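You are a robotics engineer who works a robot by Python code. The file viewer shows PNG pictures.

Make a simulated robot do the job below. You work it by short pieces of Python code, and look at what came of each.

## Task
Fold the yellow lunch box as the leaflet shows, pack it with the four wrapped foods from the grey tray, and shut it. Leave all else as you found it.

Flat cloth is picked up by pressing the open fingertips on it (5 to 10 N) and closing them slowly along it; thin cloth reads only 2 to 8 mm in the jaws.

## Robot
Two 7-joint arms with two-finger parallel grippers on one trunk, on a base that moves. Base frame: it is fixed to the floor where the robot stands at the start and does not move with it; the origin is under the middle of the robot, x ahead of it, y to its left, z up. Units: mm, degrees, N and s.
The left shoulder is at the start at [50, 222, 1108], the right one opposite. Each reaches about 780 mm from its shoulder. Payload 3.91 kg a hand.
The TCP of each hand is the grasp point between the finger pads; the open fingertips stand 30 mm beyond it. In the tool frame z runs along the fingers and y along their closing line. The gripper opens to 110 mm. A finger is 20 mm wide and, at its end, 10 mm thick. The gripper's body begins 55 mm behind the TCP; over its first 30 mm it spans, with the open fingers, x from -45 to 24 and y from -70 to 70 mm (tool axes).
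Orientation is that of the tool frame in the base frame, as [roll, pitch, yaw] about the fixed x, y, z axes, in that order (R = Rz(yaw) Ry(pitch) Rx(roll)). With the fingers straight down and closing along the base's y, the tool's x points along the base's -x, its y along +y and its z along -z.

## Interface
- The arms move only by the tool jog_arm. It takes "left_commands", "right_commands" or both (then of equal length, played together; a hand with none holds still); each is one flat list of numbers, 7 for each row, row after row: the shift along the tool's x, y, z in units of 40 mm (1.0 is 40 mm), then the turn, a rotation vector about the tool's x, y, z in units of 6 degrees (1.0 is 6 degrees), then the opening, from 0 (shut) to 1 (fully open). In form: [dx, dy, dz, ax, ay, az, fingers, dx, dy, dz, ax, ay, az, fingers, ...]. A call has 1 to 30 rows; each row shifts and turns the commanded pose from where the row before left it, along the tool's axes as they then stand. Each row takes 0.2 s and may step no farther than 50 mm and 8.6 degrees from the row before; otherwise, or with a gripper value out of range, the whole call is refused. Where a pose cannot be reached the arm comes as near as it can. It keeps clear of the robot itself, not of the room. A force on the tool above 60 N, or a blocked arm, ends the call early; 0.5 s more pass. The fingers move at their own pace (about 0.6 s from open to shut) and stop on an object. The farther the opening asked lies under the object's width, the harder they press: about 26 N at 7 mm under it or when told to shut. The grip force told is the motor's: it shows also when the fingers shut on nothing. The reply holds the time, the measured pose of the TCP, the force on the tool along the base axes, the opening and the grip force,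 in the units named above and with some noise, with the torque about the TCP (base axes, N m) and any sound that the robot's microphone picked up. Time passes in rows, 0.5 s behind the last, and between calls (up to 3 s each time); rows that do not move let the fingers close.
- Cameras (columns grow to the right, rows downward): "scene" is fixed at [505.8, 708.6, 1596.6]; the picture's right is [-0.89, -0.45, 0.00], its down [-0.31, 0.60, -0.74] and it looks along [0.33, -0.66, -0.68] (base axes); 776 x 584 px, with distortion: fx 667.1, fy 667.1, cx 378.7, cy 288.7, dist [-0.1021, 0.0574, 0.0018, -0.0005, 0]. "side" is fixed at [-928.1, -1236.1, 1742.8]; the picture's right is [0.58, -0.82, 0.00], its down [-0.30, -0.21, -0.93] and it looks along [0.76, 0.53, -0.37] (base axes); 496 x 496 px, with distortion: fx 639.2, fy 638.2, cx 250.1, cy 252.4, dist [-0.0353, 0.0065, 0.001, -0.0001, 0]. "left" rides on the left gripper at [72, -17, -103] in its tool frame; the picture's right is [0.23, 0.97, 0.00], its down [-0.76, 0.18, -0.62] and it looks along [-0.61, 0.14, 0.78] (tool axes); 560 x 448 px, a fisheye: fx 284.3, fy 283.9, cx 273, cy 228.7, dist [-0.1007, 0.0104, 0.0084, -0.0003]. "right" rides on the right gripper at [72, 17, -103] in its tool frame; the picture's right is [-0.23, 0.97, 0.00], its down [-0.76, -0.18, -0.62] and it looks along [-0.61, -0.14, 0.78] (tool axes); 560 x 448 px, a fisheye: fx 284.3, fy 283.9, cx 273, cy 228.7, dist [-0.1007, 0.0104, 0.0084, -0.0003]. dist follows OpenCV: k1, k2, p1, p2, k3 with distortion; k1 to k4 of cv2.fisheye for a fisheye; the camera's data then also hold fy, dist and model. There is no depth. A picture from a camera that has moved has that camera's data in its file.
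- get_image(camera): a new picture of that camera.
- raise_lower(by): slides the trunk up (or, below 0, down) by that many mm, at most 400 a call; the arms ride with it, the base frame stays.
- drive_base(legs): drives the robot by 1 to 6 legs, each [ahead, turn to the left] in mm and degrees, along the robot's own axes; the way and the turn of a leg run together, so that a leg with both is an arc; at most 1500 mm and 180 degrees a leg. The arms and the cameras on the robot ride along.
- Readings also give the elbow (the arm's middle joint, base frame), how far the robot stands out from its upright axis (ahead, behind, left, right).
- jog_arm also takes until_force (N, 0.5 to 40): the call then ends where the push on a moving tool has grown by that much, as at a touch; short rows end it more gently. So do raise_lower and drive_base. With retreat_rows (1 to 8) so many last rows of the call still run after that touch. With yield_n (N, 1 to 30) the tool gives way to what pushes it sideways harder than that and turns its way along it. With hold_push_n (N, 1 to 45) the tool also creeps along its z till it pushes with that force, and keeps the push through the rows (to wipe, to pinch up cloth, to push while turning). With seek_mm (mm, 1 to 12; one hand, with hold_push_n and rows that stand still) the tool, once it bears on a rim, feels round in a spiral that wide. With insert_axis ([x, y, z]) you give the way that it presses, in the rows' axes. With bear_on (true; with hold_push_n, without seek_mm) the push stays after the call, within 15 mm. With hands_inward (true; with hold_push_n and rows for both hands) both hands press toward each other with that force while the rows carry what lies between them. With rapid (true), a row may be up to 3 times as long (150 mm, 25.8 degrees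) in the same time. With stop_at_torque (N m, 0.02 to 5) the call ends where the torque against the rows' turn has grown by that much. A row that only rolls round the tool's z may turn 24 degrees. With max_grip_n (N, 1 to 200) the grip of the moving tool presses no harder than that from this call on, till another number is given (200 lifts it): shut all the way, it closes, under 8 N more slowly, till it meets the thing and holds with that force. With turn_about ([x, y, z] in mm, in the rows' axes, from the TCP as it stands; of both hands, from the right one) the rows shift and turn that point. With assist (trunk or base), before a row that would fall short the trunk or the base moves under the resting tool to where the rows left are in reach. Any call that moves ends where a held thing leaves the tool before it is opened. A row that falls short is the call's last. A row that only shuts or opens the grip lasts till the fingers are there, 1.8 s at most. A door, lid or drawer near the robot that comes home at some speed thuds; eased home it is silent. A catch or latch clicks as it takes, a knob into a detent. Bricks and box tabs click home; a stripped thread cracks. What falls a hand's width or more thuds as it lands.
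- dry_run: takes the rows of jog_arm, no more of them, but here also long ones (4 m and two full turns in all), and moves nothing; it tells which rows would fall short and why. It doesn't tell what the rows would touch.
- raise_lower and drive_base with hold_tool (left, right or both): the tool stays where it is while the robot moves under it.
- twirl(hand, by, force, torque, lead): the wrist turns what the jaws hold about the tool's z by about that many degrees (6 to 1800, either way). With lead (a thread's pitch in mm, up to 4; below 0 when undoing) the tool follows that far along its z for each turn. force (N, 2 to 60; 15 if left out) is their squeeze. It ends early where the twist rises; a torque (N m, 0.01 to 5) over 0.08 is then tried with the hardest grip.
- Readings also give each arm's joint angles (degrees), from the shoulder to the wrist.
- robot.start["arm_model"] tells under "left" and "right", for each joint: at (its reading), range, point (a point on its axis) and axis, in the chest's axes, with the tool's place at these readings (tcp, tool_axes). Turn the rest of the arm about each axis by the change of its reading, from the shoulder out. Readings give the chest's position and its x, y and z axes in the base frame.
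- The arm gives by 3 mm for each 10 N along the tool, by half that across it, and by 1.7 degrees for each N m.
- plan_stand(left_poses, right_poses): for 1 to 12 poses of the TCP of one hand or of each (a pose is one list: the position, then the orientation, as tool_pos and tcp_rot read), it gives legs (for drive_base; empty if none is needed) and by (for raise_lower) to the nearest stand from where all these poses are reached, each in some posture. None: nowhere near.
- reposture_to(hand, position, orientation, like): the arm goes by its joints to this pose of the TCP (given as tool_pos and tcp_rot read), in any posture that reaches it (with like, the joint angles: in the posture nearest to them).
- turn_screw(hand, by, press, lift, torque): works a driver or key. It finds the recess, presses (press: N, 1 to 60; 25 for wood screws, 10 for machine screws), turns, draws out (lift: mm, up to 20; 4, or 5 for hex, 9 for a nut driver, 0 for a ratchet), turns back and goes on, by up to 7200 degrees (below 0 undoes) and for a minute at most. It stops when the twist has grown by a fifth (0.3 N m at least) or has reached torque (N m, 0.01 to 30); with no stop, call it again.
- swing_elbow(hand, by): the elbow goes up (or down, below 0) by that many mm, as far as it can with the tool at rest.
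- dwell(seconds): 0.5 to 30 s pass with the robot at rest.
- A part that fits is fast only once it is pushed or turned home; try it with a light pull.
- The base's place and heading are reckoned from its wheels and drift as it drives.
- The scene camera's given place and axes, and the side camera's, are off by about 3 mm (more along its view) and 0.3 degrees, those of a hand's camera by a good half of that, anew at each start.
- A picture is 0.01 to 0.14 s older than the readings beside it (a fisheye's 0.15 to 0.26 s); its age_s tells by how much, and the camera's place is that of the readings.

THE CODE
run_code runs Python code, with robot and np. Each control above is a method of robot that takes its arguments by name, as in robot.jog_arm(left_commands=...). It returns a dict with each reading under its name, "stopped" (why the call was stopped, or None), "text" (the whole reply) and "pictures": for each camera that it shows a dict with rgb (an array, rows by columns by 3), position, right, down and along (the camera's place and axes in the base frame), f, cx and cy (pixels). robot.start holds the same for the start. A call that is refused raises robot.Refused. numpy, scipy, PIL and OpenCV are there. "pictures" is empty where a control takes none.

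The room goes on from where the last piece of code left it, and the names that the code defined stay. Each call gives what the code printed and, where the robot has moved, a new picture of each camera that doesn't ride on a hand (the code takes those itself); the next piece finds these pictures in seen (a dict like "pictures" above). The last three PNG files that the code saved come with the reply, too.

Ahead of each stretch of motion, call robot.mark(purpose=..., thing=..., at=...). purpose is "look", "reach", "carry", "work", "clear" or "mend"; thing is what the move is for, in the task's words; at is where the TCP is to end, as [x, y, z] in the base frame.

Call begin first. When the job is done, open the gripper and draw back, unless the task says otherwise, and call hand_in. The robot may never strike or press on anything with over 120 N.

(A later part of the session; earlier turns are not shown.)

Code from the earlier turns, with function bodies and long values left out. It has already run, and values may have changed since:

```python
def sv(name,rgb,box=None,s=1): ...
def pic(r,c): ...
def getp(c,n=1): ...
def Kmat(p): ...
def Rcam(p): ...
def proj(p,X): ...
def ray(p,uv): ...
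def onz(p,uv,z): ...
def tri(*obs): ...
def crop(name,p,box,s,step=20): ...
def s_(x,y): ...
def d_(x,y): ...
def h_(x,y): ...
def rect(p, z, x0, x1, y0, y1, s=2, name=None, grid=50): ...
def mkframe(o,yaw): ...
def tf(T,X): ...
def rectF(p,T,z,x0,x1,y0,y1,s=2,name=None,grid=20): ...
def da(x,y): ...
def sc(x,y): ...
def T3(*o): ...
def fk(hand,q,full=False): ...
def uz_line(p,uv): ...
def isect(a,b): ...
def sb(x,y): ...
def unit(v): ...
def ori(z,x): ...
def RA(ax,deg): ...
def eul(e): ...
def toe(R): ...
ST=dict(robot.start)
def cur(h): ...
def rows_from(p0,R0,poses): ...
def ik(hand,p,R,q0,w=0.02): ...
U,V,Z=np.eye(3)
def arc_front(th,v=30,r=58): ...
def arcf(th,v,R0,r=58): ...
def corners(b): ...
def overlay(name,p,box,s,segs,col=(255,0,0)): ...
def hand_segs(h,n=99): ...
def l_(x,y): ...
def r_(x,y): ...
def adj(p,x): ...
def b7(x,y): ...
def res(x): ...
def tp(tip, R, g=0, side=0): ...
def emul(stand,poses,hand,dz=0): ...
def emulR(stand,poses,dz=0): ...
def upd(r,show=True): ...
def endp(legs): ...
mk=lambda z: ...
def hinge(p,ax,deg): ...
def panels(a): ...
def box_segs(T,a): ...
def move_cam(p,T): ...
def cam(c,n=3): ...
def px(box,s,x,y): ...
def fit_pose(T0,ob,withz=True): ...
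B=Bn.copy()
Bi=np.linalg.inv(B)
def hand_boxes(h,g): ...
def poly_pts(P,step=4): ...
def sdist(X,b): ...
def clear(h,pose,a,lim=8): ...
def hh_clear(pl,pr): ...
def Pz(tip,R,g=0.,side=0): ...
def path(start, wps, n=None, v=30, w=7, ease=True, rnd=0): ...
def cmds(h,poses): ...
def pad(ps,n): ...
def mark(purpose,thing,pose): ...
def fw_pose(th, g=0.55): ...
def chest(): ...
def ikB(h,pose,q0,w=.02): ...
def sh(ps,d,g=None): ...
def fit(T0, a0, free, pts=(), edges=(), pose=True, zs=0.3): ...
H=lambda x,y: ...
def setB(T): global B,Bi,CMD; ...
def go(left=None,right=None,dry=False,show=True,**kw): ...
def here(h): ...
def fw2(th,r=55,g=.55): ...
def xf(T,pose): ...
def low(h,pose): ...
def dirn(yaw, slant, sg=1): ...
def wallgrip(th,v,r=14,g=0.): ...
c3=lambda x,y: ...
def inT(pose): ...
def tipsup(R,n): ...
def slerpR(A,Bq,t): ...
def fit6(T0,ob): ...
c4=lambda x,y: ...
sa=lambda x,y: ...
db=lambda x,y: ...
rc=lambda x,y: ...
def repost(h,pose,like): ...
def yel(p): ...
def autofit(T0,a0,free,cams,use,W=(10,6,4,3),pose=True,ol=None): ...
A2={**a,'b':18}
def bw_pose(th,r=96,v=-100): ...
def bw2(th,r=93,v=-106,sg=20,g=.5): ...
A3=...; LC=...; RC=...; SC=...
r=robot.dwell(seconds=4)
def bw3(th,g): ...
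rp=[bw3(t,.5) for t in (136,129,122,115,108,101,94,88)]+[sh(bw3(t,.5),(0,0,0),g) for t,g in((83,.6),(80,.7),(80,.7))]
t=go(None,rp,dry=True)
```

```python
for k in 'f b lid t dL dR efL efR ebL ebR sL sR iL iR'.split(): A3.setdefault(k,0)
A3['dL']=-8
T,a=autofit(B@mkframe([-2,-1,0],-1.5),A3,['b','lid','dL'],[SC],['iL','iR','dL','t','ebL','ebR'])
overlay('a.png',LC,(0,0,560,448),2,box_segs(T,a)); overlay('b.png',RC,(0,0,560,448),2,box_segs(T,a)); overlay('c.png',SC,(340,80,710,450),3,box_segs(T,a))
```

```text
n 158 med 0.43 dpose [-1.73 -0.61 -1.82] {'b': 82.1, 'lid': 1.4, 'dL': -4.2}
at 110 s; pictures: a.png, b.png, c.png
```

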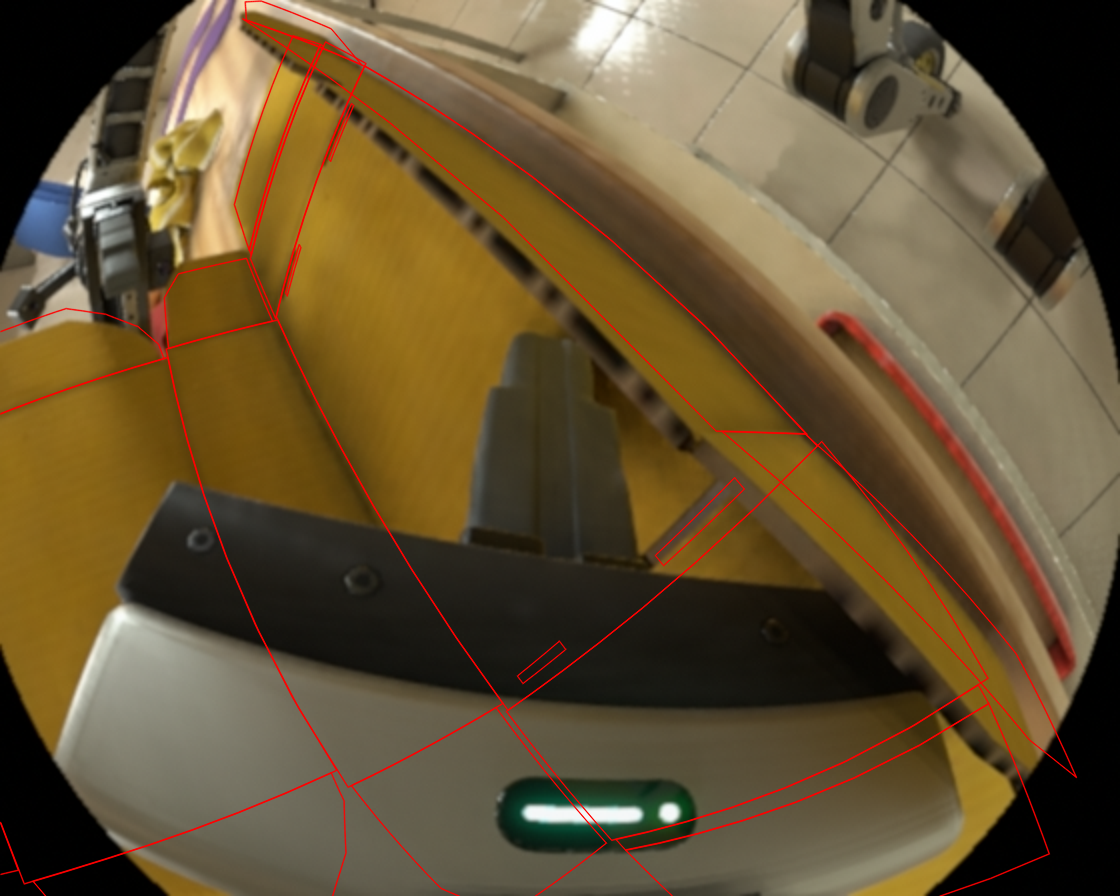

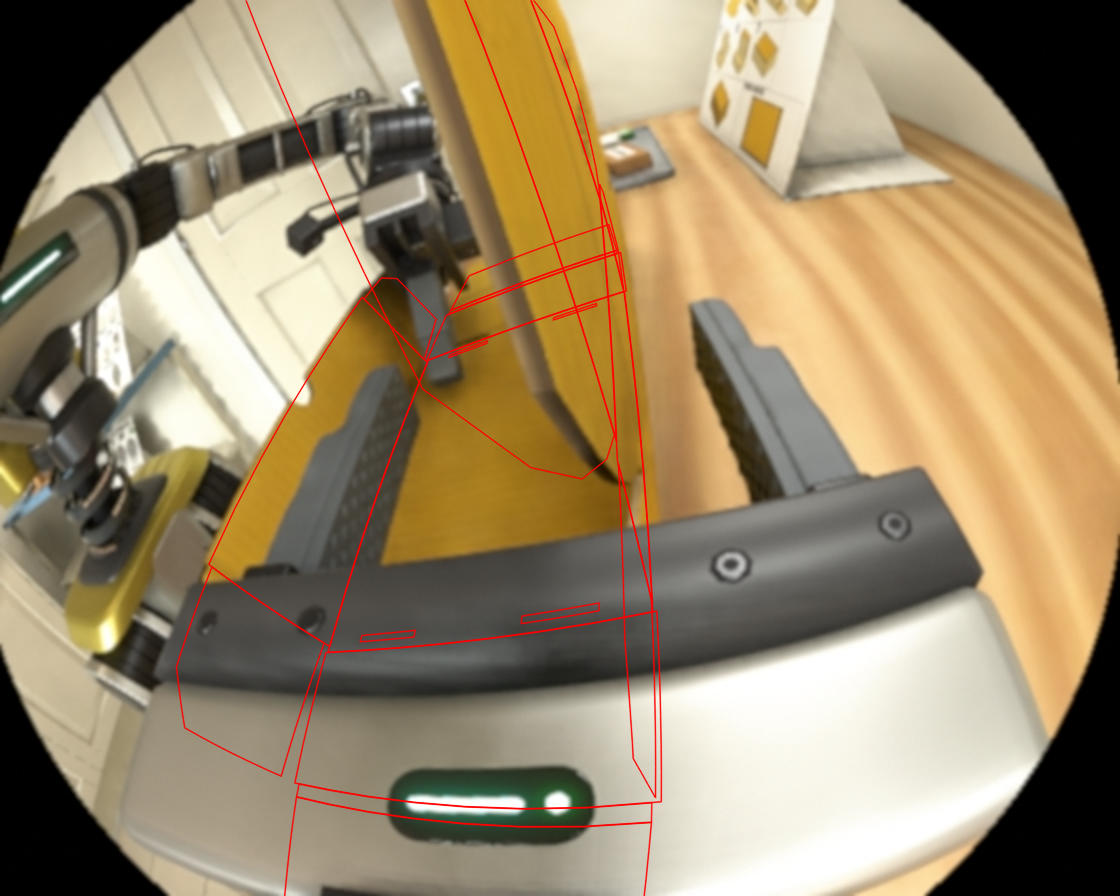

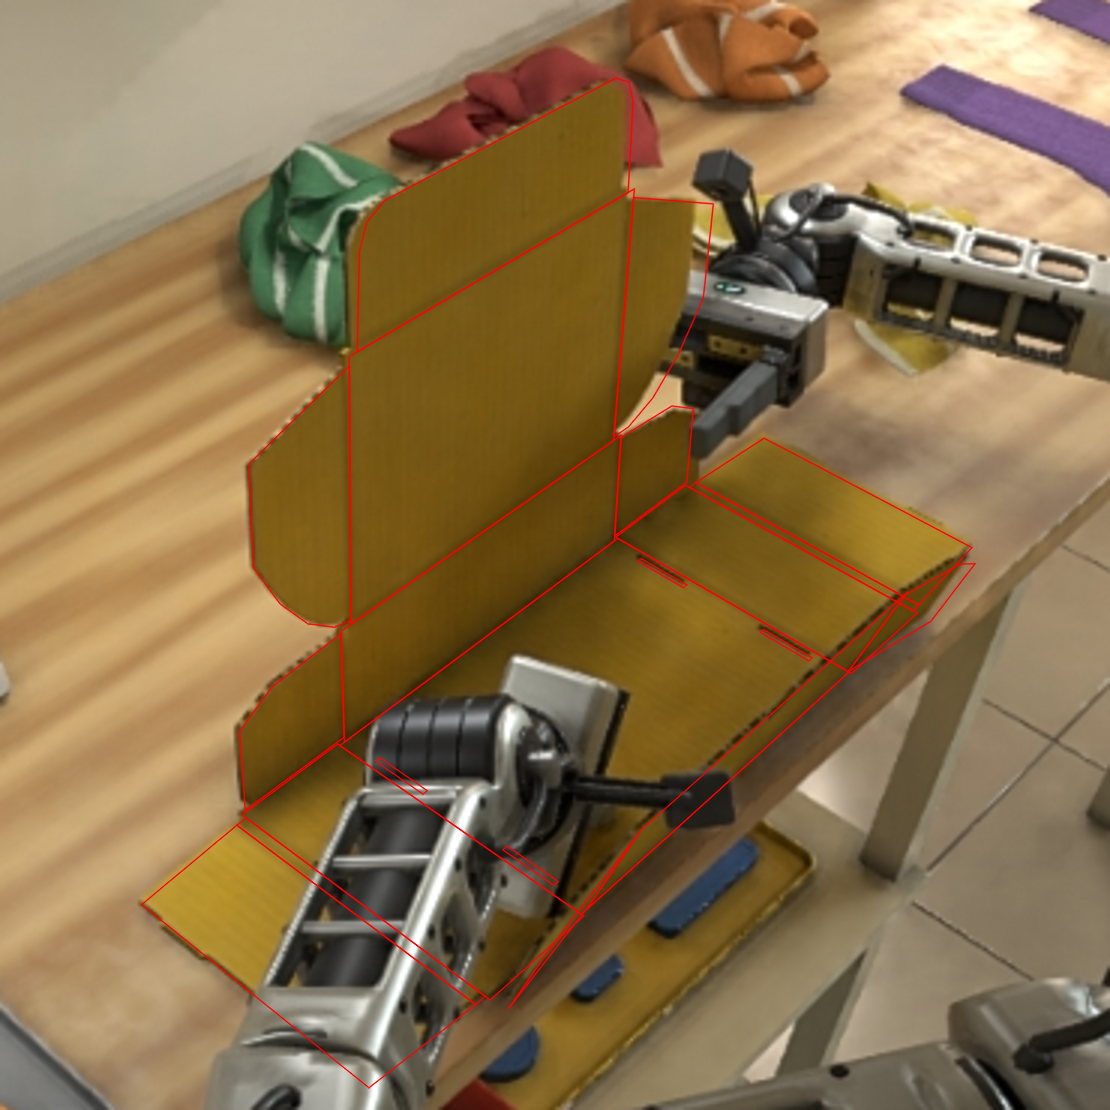

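```python
setB(T); ANG={**a,'dR':2,'f':80,'efL':-6,'efR':-6,'ebL':-4,'ebR':-4}
def ear_pose(e,s,phi,R,rho=50,h=27,th=None,gap=2.5):
    # e=+1 back,-1 front ; s=+1 left,-1 right
    t=np.radians(th or ANG['b' if e>0 else 'f']); w=np.array([e*np.cos(t),0,np.sin(t)]); n=np.array([-e*np.sin(t),0,np.cos(t)])
    f=np.radians(phi); ed=np.cos(f)*s*V+np.sin(f)*n; on=np.sin(f)*s*V-np.cos(f)*n
    P=np.array([e*78.5,s*120,0])+ed*rho; P=P+w*(h-P[2])/w[2]
    return Pz(P+on*(gap+tipsup(R,on)),R,0.)
def Rear(e,s,phi):
    if e>0: d=np.array([np.interp(phi,[0,60,140],[-.08,.12,.4]),-s*np.interp(phi,[0,140],[.72,.55]),-np.interp(phi,[0,140],[.69,.74])])
    else: d=np.array([np.interp(phi,[0,140],[.12,0]),-s*.62,-.78])
    return ori(d,Z)
EP=lambda e,s,phi:ear_pose(e,s,phi,Rear(e,s,phi))
q=np.array(ST['right_joint angles'])
for e,nm in((1,'ebR'),(-1,'efR')):
    for phi in (-15,0,30,60,90,120,140):
        ps=EP(e,-1,phi); q,er=ikB('right',ps,q); print(nm,phi,round(er,1),q.round(),clear('right',ps,{**ANG,'ebR':80,nm:max(phi,-4)},8),hh_clear(here('left'),ps)[0])
hr=here('right'); S_=EP(1,-1,-22)
rp=path(hr,[sh(hr,(4,-70,0),.6),sh(S_,(6,-52,28),.1),S_],v=26,rnd=.5)
for p in rp: print(clear('right',p,ANG,6),end='')
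```

```text
box in table frame [-16.04  96.74   0.  ] yaw 0.4
ebR -15 0.0 [ 65.  45. -64.  67. -63.  81. -81.] ['fin-/ebR 3'] 252
ebR 0 0.0 [ 64.  47. -64.  71. -63.  80. -80.] ['tip-/ebR 2', 'fin-/ebR -3'] 251
ebR 30 0.0 [ 61.  56. -64.  87. -65.  70. -68.] ['tip-/ebR 3', 'fin-/ebR 4'] 240
ebR 60 0.0 [ 59.  63. -66. 101. -71.  60. -52.] ['tip-/ebR 3'] 218
ebR 90 0.0 [ 58.  65. -67. 113. -84.  52. -31.] ['tip+/ebR 6', 'tip-/ebR 3'] 190
ebR 120 0.0 [  58.   61.  -68.  119. -102.   50.   -7.] ['tip+/ebR 3', 'tip-/ebR 3'] 163
ebR 140 0.0 [  57.   58.  -68.  121. -112.   51.    7.] ['tip+/ebR 3', 'tip-/ebR 5'] 154
efR -15 0.0 [ 53.  88. -70. 136. -78.  47. -42.] ['fin+/efR 3'] 218
efR 0 0.0 [ 53.  87. -70. 133. -76.  48. -44.] ['tip+/efR 2', 'fin+/efR -2'] 221
efR 30 0.0 [ 55.  82. -69. 127. -74.  53. -47.] ['tip+/efR 3', 'fin+/efR 5'] 218
efR 60 0.0 [ 58.  75. -68. 121. -75.  57. -47.] ['tip+/efR 3', 'tip-/efR 7'] 202
efR 90 0.0 [ 60.  68. -69. 119. -77.  59. -44.] ['tip+/efR 3', 'tip-/efR 3'] 177
efR 120 0.0 [ 61.  64. -70. 118. -79.  60. -42.] ['tip+/efR 8', 'tip-/efR 3'] 154
efR 140 0.0 [ 62.  61. -70. 119. -81.  60. -40.] ['tip-/efR 4'] 139
[][][][][][][][][][][][][]
at 110 s; pictures: none, as the robot has not moved
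```

```python
rp=path(hr,[sh(hr,(4,-70,0),.6),sh(S_,(6,-52,28),.1),S_],v=28,w=8,rnd=.5)
rp1=[EP(1,-1,p) for p in (-8,10,28,46,64,82,100,116,130,139,143,143,143,143,143)]
rp2=[EP(1,-1,p) for p in (134,118,100,82,66)]
END=sh(EP(1,-1,62),(-12,-12,2)); rp2+=[END]
t=go(None,rp+rp1,dry=True)
if 'every' in t:
    mark('reach','yellow lunch box back right ear',S_); go(None,rp,show=False)
    mark('work','yellow lunch box back right ear',rp1[-1]); go(None,rp1)
    SC=cam('scene',4); LC=cam('left'); A3={**ANG,'ebR':138}
    overlay('a.png',SC,(480,160,680,330),5,box_segs(B,A3))
    mark('clear','yellow lunch box back right ear',END); go(None,rp2)
    SC=cam('scene',4); RC=cam('right'); A3={**ANG,'ebR':80}
    overlay('b.png',SC,(480,160,680,330),5,box_segs(B,A3)); overlay('c.png',RC,(0,0,560,448),2,box_segs(B,A3))
```

```text
27 rows: every row is in reach
   right meas-cmd [-1.1 -0.6 -1.9] [-0.   0.3 -0.2]
t=116.7 stop=None
 l tip(B)=[-40.3  57.2   4.4] F(B)=[-0.2  1.3 24.3] T=[-0.28 -0.19  0.04] open=0.0 gf=20.1 q=[  67   54  -87  119  -87   40 -110]
 r tip(B)=[ 42.7 -87.9  27.2] F(B)=[-0.5  0.5  0.3] T=[ 0.03  0.   -0.02] open=0.0 gf=20.9 q=[  60   58  -71  120 -111   50    7]
  > right joints allow a turn about the tool's z of: [170.0, -190.0]
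   left meanF [-0.48  0.88 23.76]
   right meas-cmd [ 0.3 -0.8 -0.9] [-0.1  0.5  0.1]
   right meanF [-0.46 -0.41  0.39]
t=118.3 stop=None
 l tip(B)=[-40.2  57.2   4.4] F(B)=[-1.4  0.  25.2] T=[-0.33 -0.15  0.02] open=0.0 gf=20.1 q=[  67   54  -87  119  -87   40 -110]
 r tip(B)=[  31.5 -168.6   27. ] F(B)=[-0.3  1.1 -0.7] T=[-0.01  0.02 -0.04] open=0.0 gf=20.1 q=[ 60  67 -68 104 -69  58 -53]
  > right joints allow a turn about the tool's z of: [230.0, -120.0]
   right meas-cmd [-1.  0. -1.] [0.  0.2 0.1]
at 118 s; pictures: scene, side, a.png, b.png, c.png
```

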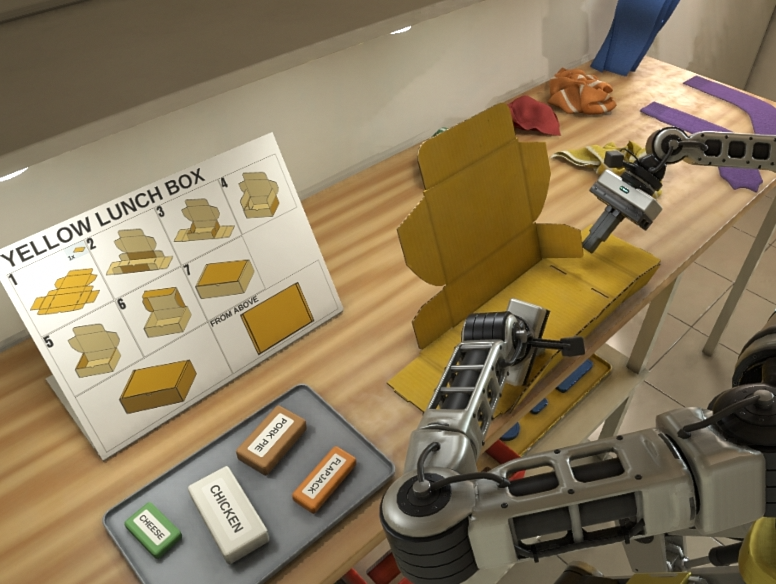

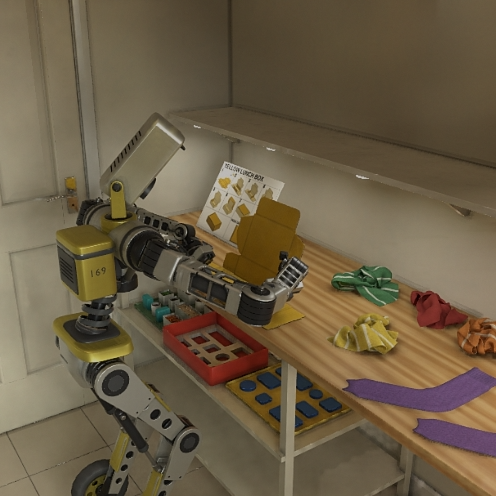

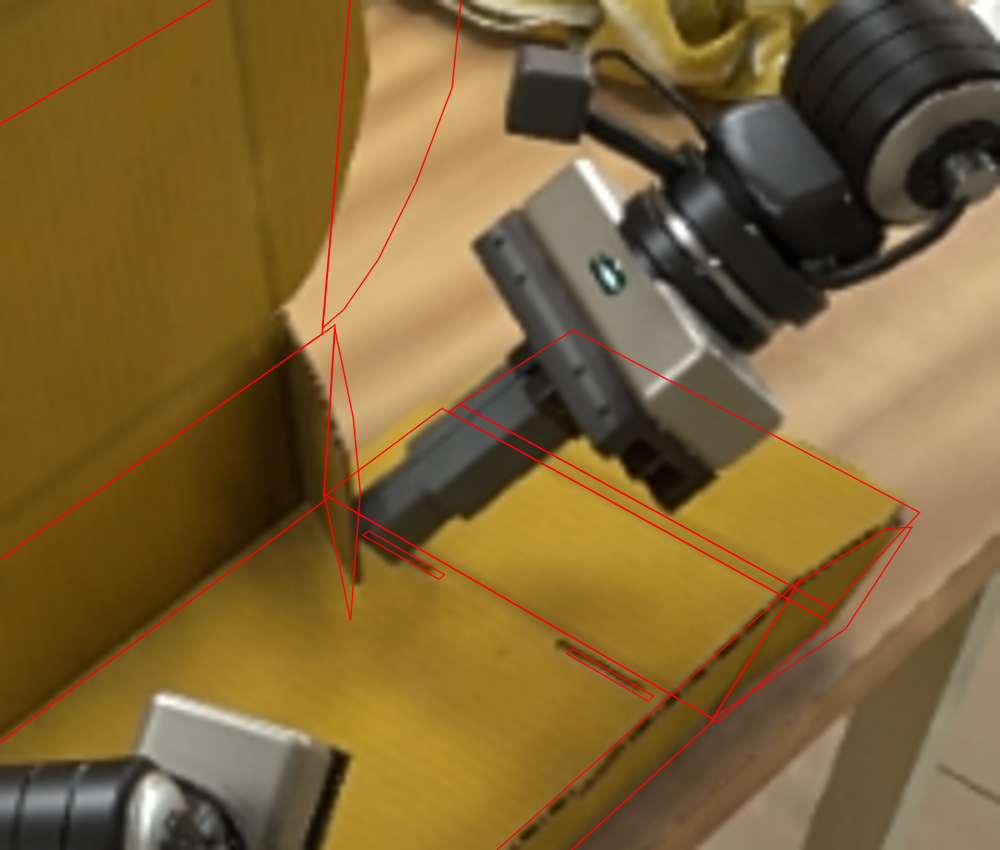

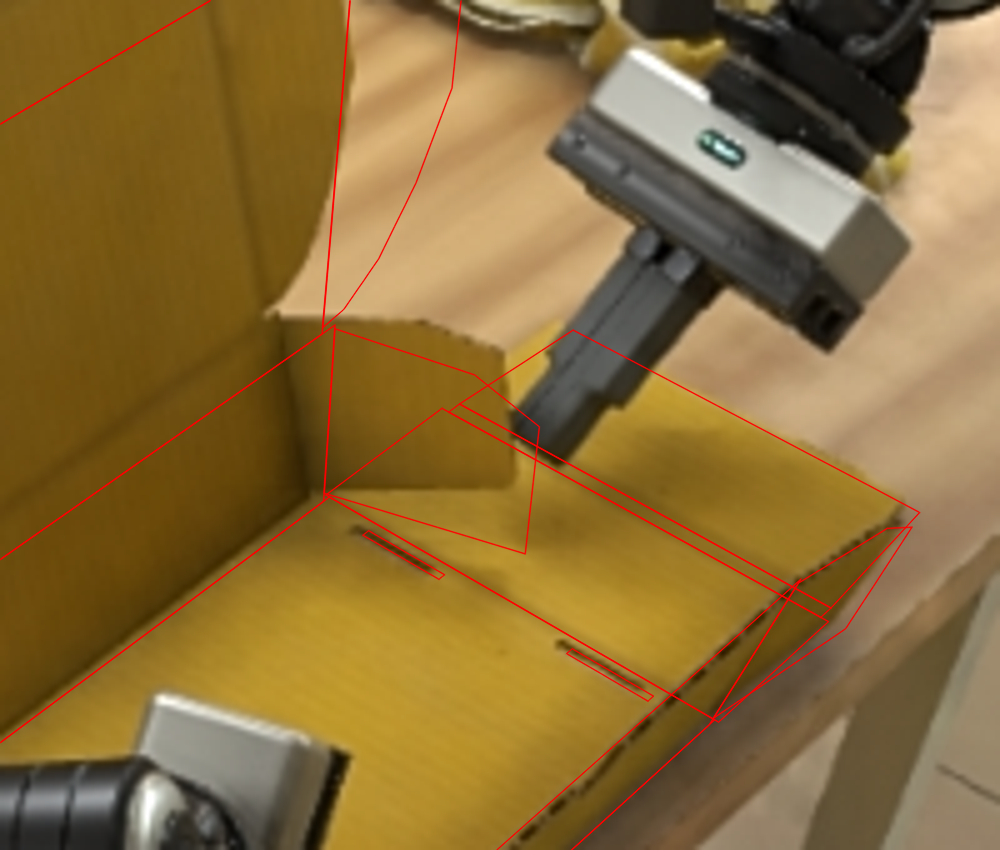

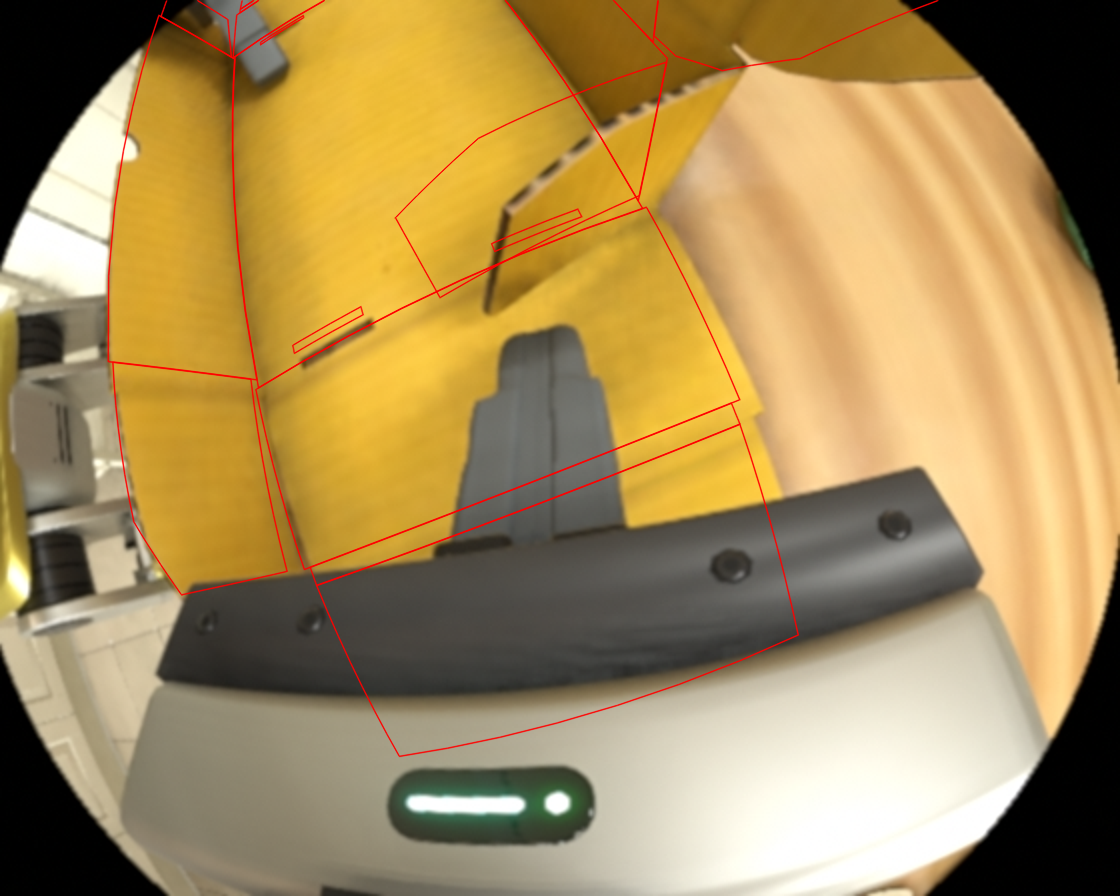

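```python
s5=lambda x,y:px((480,160),5,x,y)
A3={**ANG,'b':72,'ebR':67}
T,a=autofit(B@mkframe([2,0,0],.7),A3,['b','lid','dL','dR'],[SC],['iL','iR','dL','dR','t','ebL'])
T,a=fit(T,a,['ebR','f'],[(SC,'ebR',1,s5(514,486)),(SC,'ebR',2,s5(502,352)),(RC,'ebR',1,H(488,312)),(RC,'ebR',2,H(507,210))],[(RC,'f',2,3,[H(112,200),H(108,300),H(140,70)])],pose=False)
overlay('b.png',SC,(340,80,710,450),3,box_segs(T,a)); overlay('c.png',RC,(0,0,560,448),2,box_segs(T,a))
```

```text
n 151 med 0.37 dpose [-4.44  1.04 -0.32] {'b': 65.9, 'lid': 4.0, 'dL': -6.1, 'dR': -2.0}
dpose [0. 0. 0. 0.] {'ebR': 63.8, 'f': 81.3} rms 2.56
at 118 s; pictures: b.png, c.png
```

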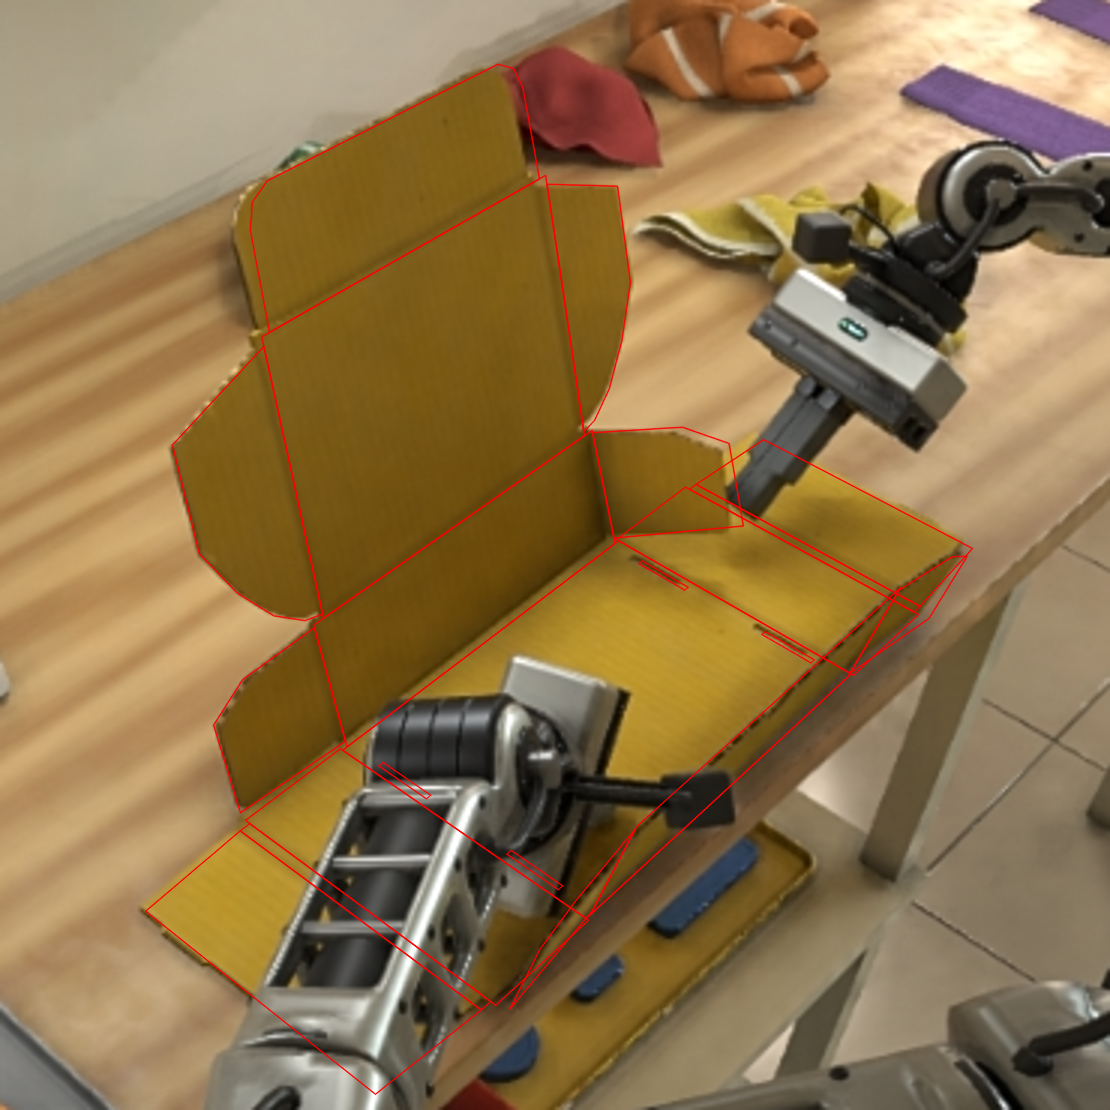

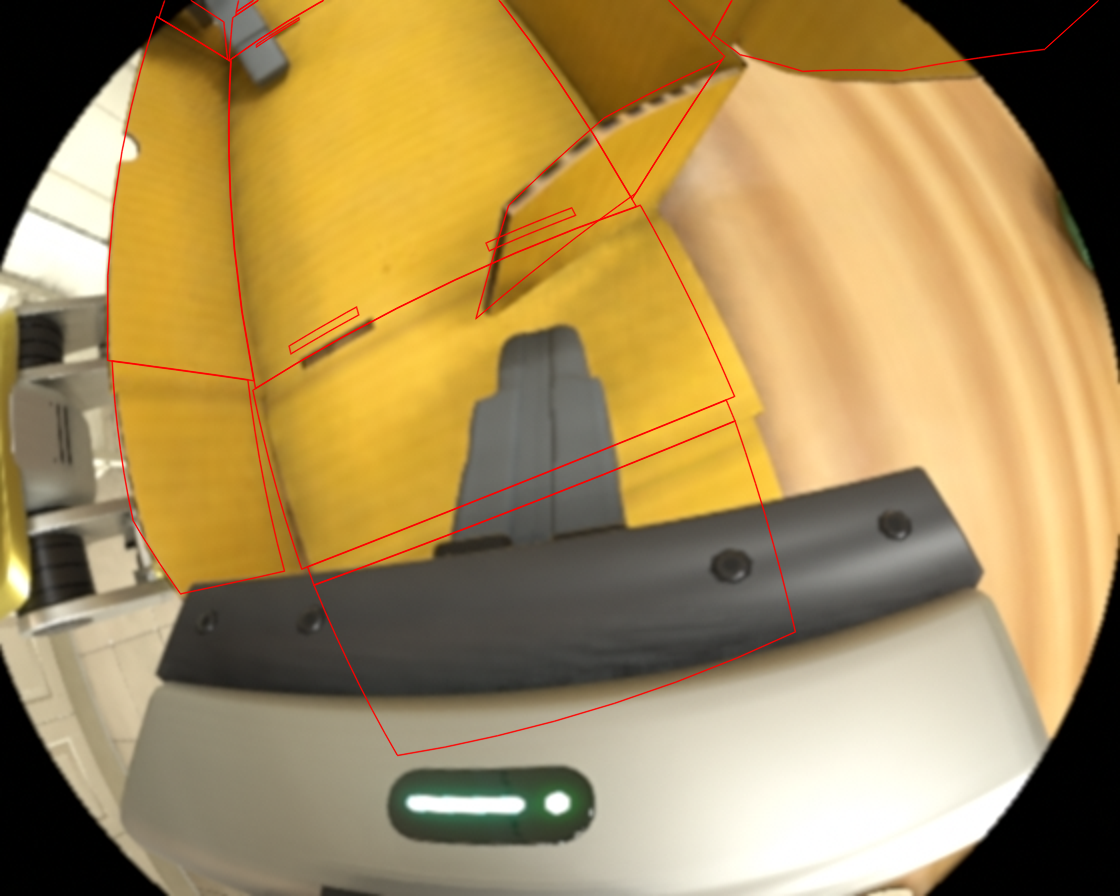

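```python
def lidtop(p):
    T_,a_=autofit(B,A3,['b','dL','dR'],[p],['dL','dR','t','ebL'],pose=False); return a_
setB(B@mkframe([2.5,-1,0],.6)); A3={**a,'b':69,'lid':1}
lidtop(SC)
for i in range(2):
    robot.dwell(seconds=3); S2=cam('scene',4); a_=lidtop(S2)
overlay('b.png',S2,(480,160,680,330),5,box_segs(B,a_))
```

```text
box in table frame [-13.54  95.76   0.  ] yaw 1.0
n 111 med 0.47 dpose [0. 0. 0.] {'b': 70.0, 'dL': -11.9, 'dR': -3.9}
n 112 med 0.49 dpose [0. 0. 0.] {'b': 70.0, 'dL': -12.0, 'dR': -3.9}
n 112 med 0.48 dpose [0. 0. 0.] {'b': 70.0, 'dL': -11.9, 'dR': -4.0}
at 124 s; pictures: scene, side, b.png
```

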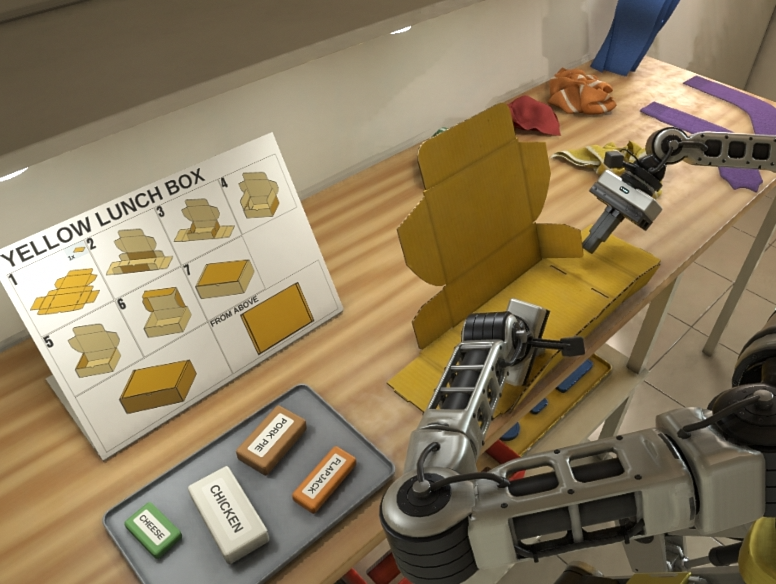

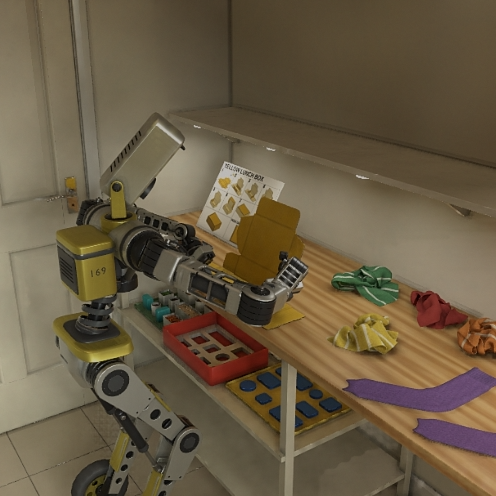

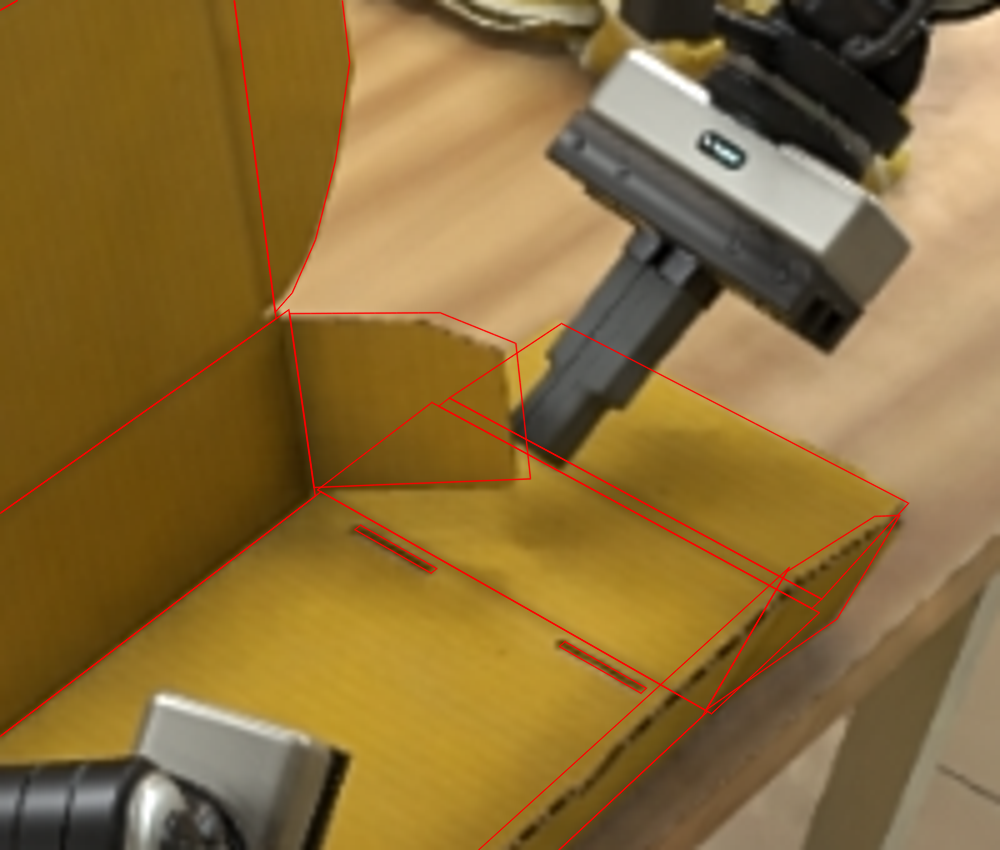

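```python
ANG={**a_,'ebR':68,'f':81,'lid':1,'b':69.5}
def Rear(e,s,phi):
    if e>0: d=np.array([np.interp(phi,[0,60,140],[-.08,.12,.4]),-s*np.interp(phi,[0,140],[.72,.55]),-np.interp(phi,[0,140],[.69,.74])])
    else: d=np.array([np.interp(phi,[0,140],[-.1,-.15]),-s*.66,-.75])
    return ori(d,Z)
def EP(e,s,phi,**k):
    th=ANG['b' if e>0 else 'f']; th=np.interp(phi,[0,30,90,150],[th,th+5,th,min(th,72)])
    return ear_pose(e,s,phi,Rear(e,s,phi),th=th,h=np.interp(phi,[0,90,150],[27,33,30]),**k)
hr=here('right'); S_=EP(-1,-1,-22)
W1=Pz((-62,-218,30),S_[1],0.); W2=Pz((-112,-215,28),S_[1],0.)
rp=path(hr,[W1,W2,S_],v=26,rnd=.4)
print([clear('right',p,ANG,6) for p in rp])
rp1=[EP(-1,-1,p) for p in (-8,10,28,46,64,82,100,118,134,146,153,153,153,153)]
END=sh(EP(-1,-1,62),(12,-12,2)); rp2=[EP(-1,-1,p) for p in (142,124,104,84,66)]+[END]
print([clear('right',p,{**ANG,'efR':f},2) for p,f in zip(rp1,(-8,10,28,46,64,82,100,118,134,146,153))])
t=go(None,rp+rp1,dry=True)
if 'every' in t:
    mark('reach','yellow lunch box front right ear',S_); go(None,rp,show=False)
    mark('work','yellow lunch box front right ear',rp1[-1]); go(None,rp1)
    SC=cam('scene',4); RC=cam('right'); A3={**ANG,'efR':150,'f':72}
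    overlay('a.png',RC,(0,0,560,448),2,box_segs(B,A3))
    mark('clear','yellow lunch box front right ear',END); go(None,rp2)
    SC=cam('scene',4); RC=cam('right'); A3={**ANG,'efR':75,'f':75}
    overlay('b.png',SC,(480,160,680,330),5,box_segs(B,A3)); overlay('c.png',RC,(0,0,560,448),2,box_segs(B,A3))
```

```text
[[], [], [], [], [], [], [], ['fin+/efR 2'], ['fin+/efR 0'], ['fin+/efR -1']]
[['tip+/efR -3', 'fin+/efR -4', 'fin-/efR 1'], ['tip+/efR -1', 'fin+/efR -7'], ['tip+/efR 0', 'fin+/efR -1'], ['tip+/efR 1'], [], [], [], [], ['tip-/efR 0'], ['tip-/efR 0'], ['tip-/efR 0']]
24 rows: every row is in reach
   right meas-cmd [-0.1 -3.4 -2.4] [ 0.   0.1 -0. ]
t=129.6 stop=None
 l tip(B)=[-42.1  58.7   4.4] F(B)=[ 0.   0.9 24.3] T=[-0.32 -0.15  0.01] open=0.0 gf=20.6 q=[  68   54  -87  119  -87   40 -110]
 r tip(B)=[-53.3 -79.1  35. ] F(B)=[ 0.1 -0.1  0.4] T=[ 0.01 -0.02  0.01] open=0.0 gf=20.6 q=[ 61  58 -69 114 -71  67 -56]
  > right joints allow a turn about the tool's z of: [230.0, -120.0]
   left meanF [-0.39  1.03 24.2 ]
   right meas-cmd [0.5 2.1 1.6] [-0.1  0.3 -0.1]
   right meanF [ 0.3  -0.93  0.07]
t=131.3 stop=None
 l tip(B)=[-42.1  58.7   4.4] F(B)=[-0.2  0.  23.6] T=[-0.35 -0.2   0.03] open=0.0 gf=19.8 q=[  67   54  -87  119  -87   39 -110]
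 r tip(B)=[ -31.2 -168.5   30. ] F(B)=[ 0.1  0.3 -1. ] T=[-0.02 -0.02  0.01] open=0.0 gf=19.9 q=[ 58  67 -66 106 -63  72 -71]
  > right joints allow a turn about the tool's z of: [250.0, -100.0]
   right meas-cmd [ 1.4  0.1 -2.3] [ 0.   0.3 -0.3]
at 131 s; pictures: scene, side, a.png, b.png, c.png
```

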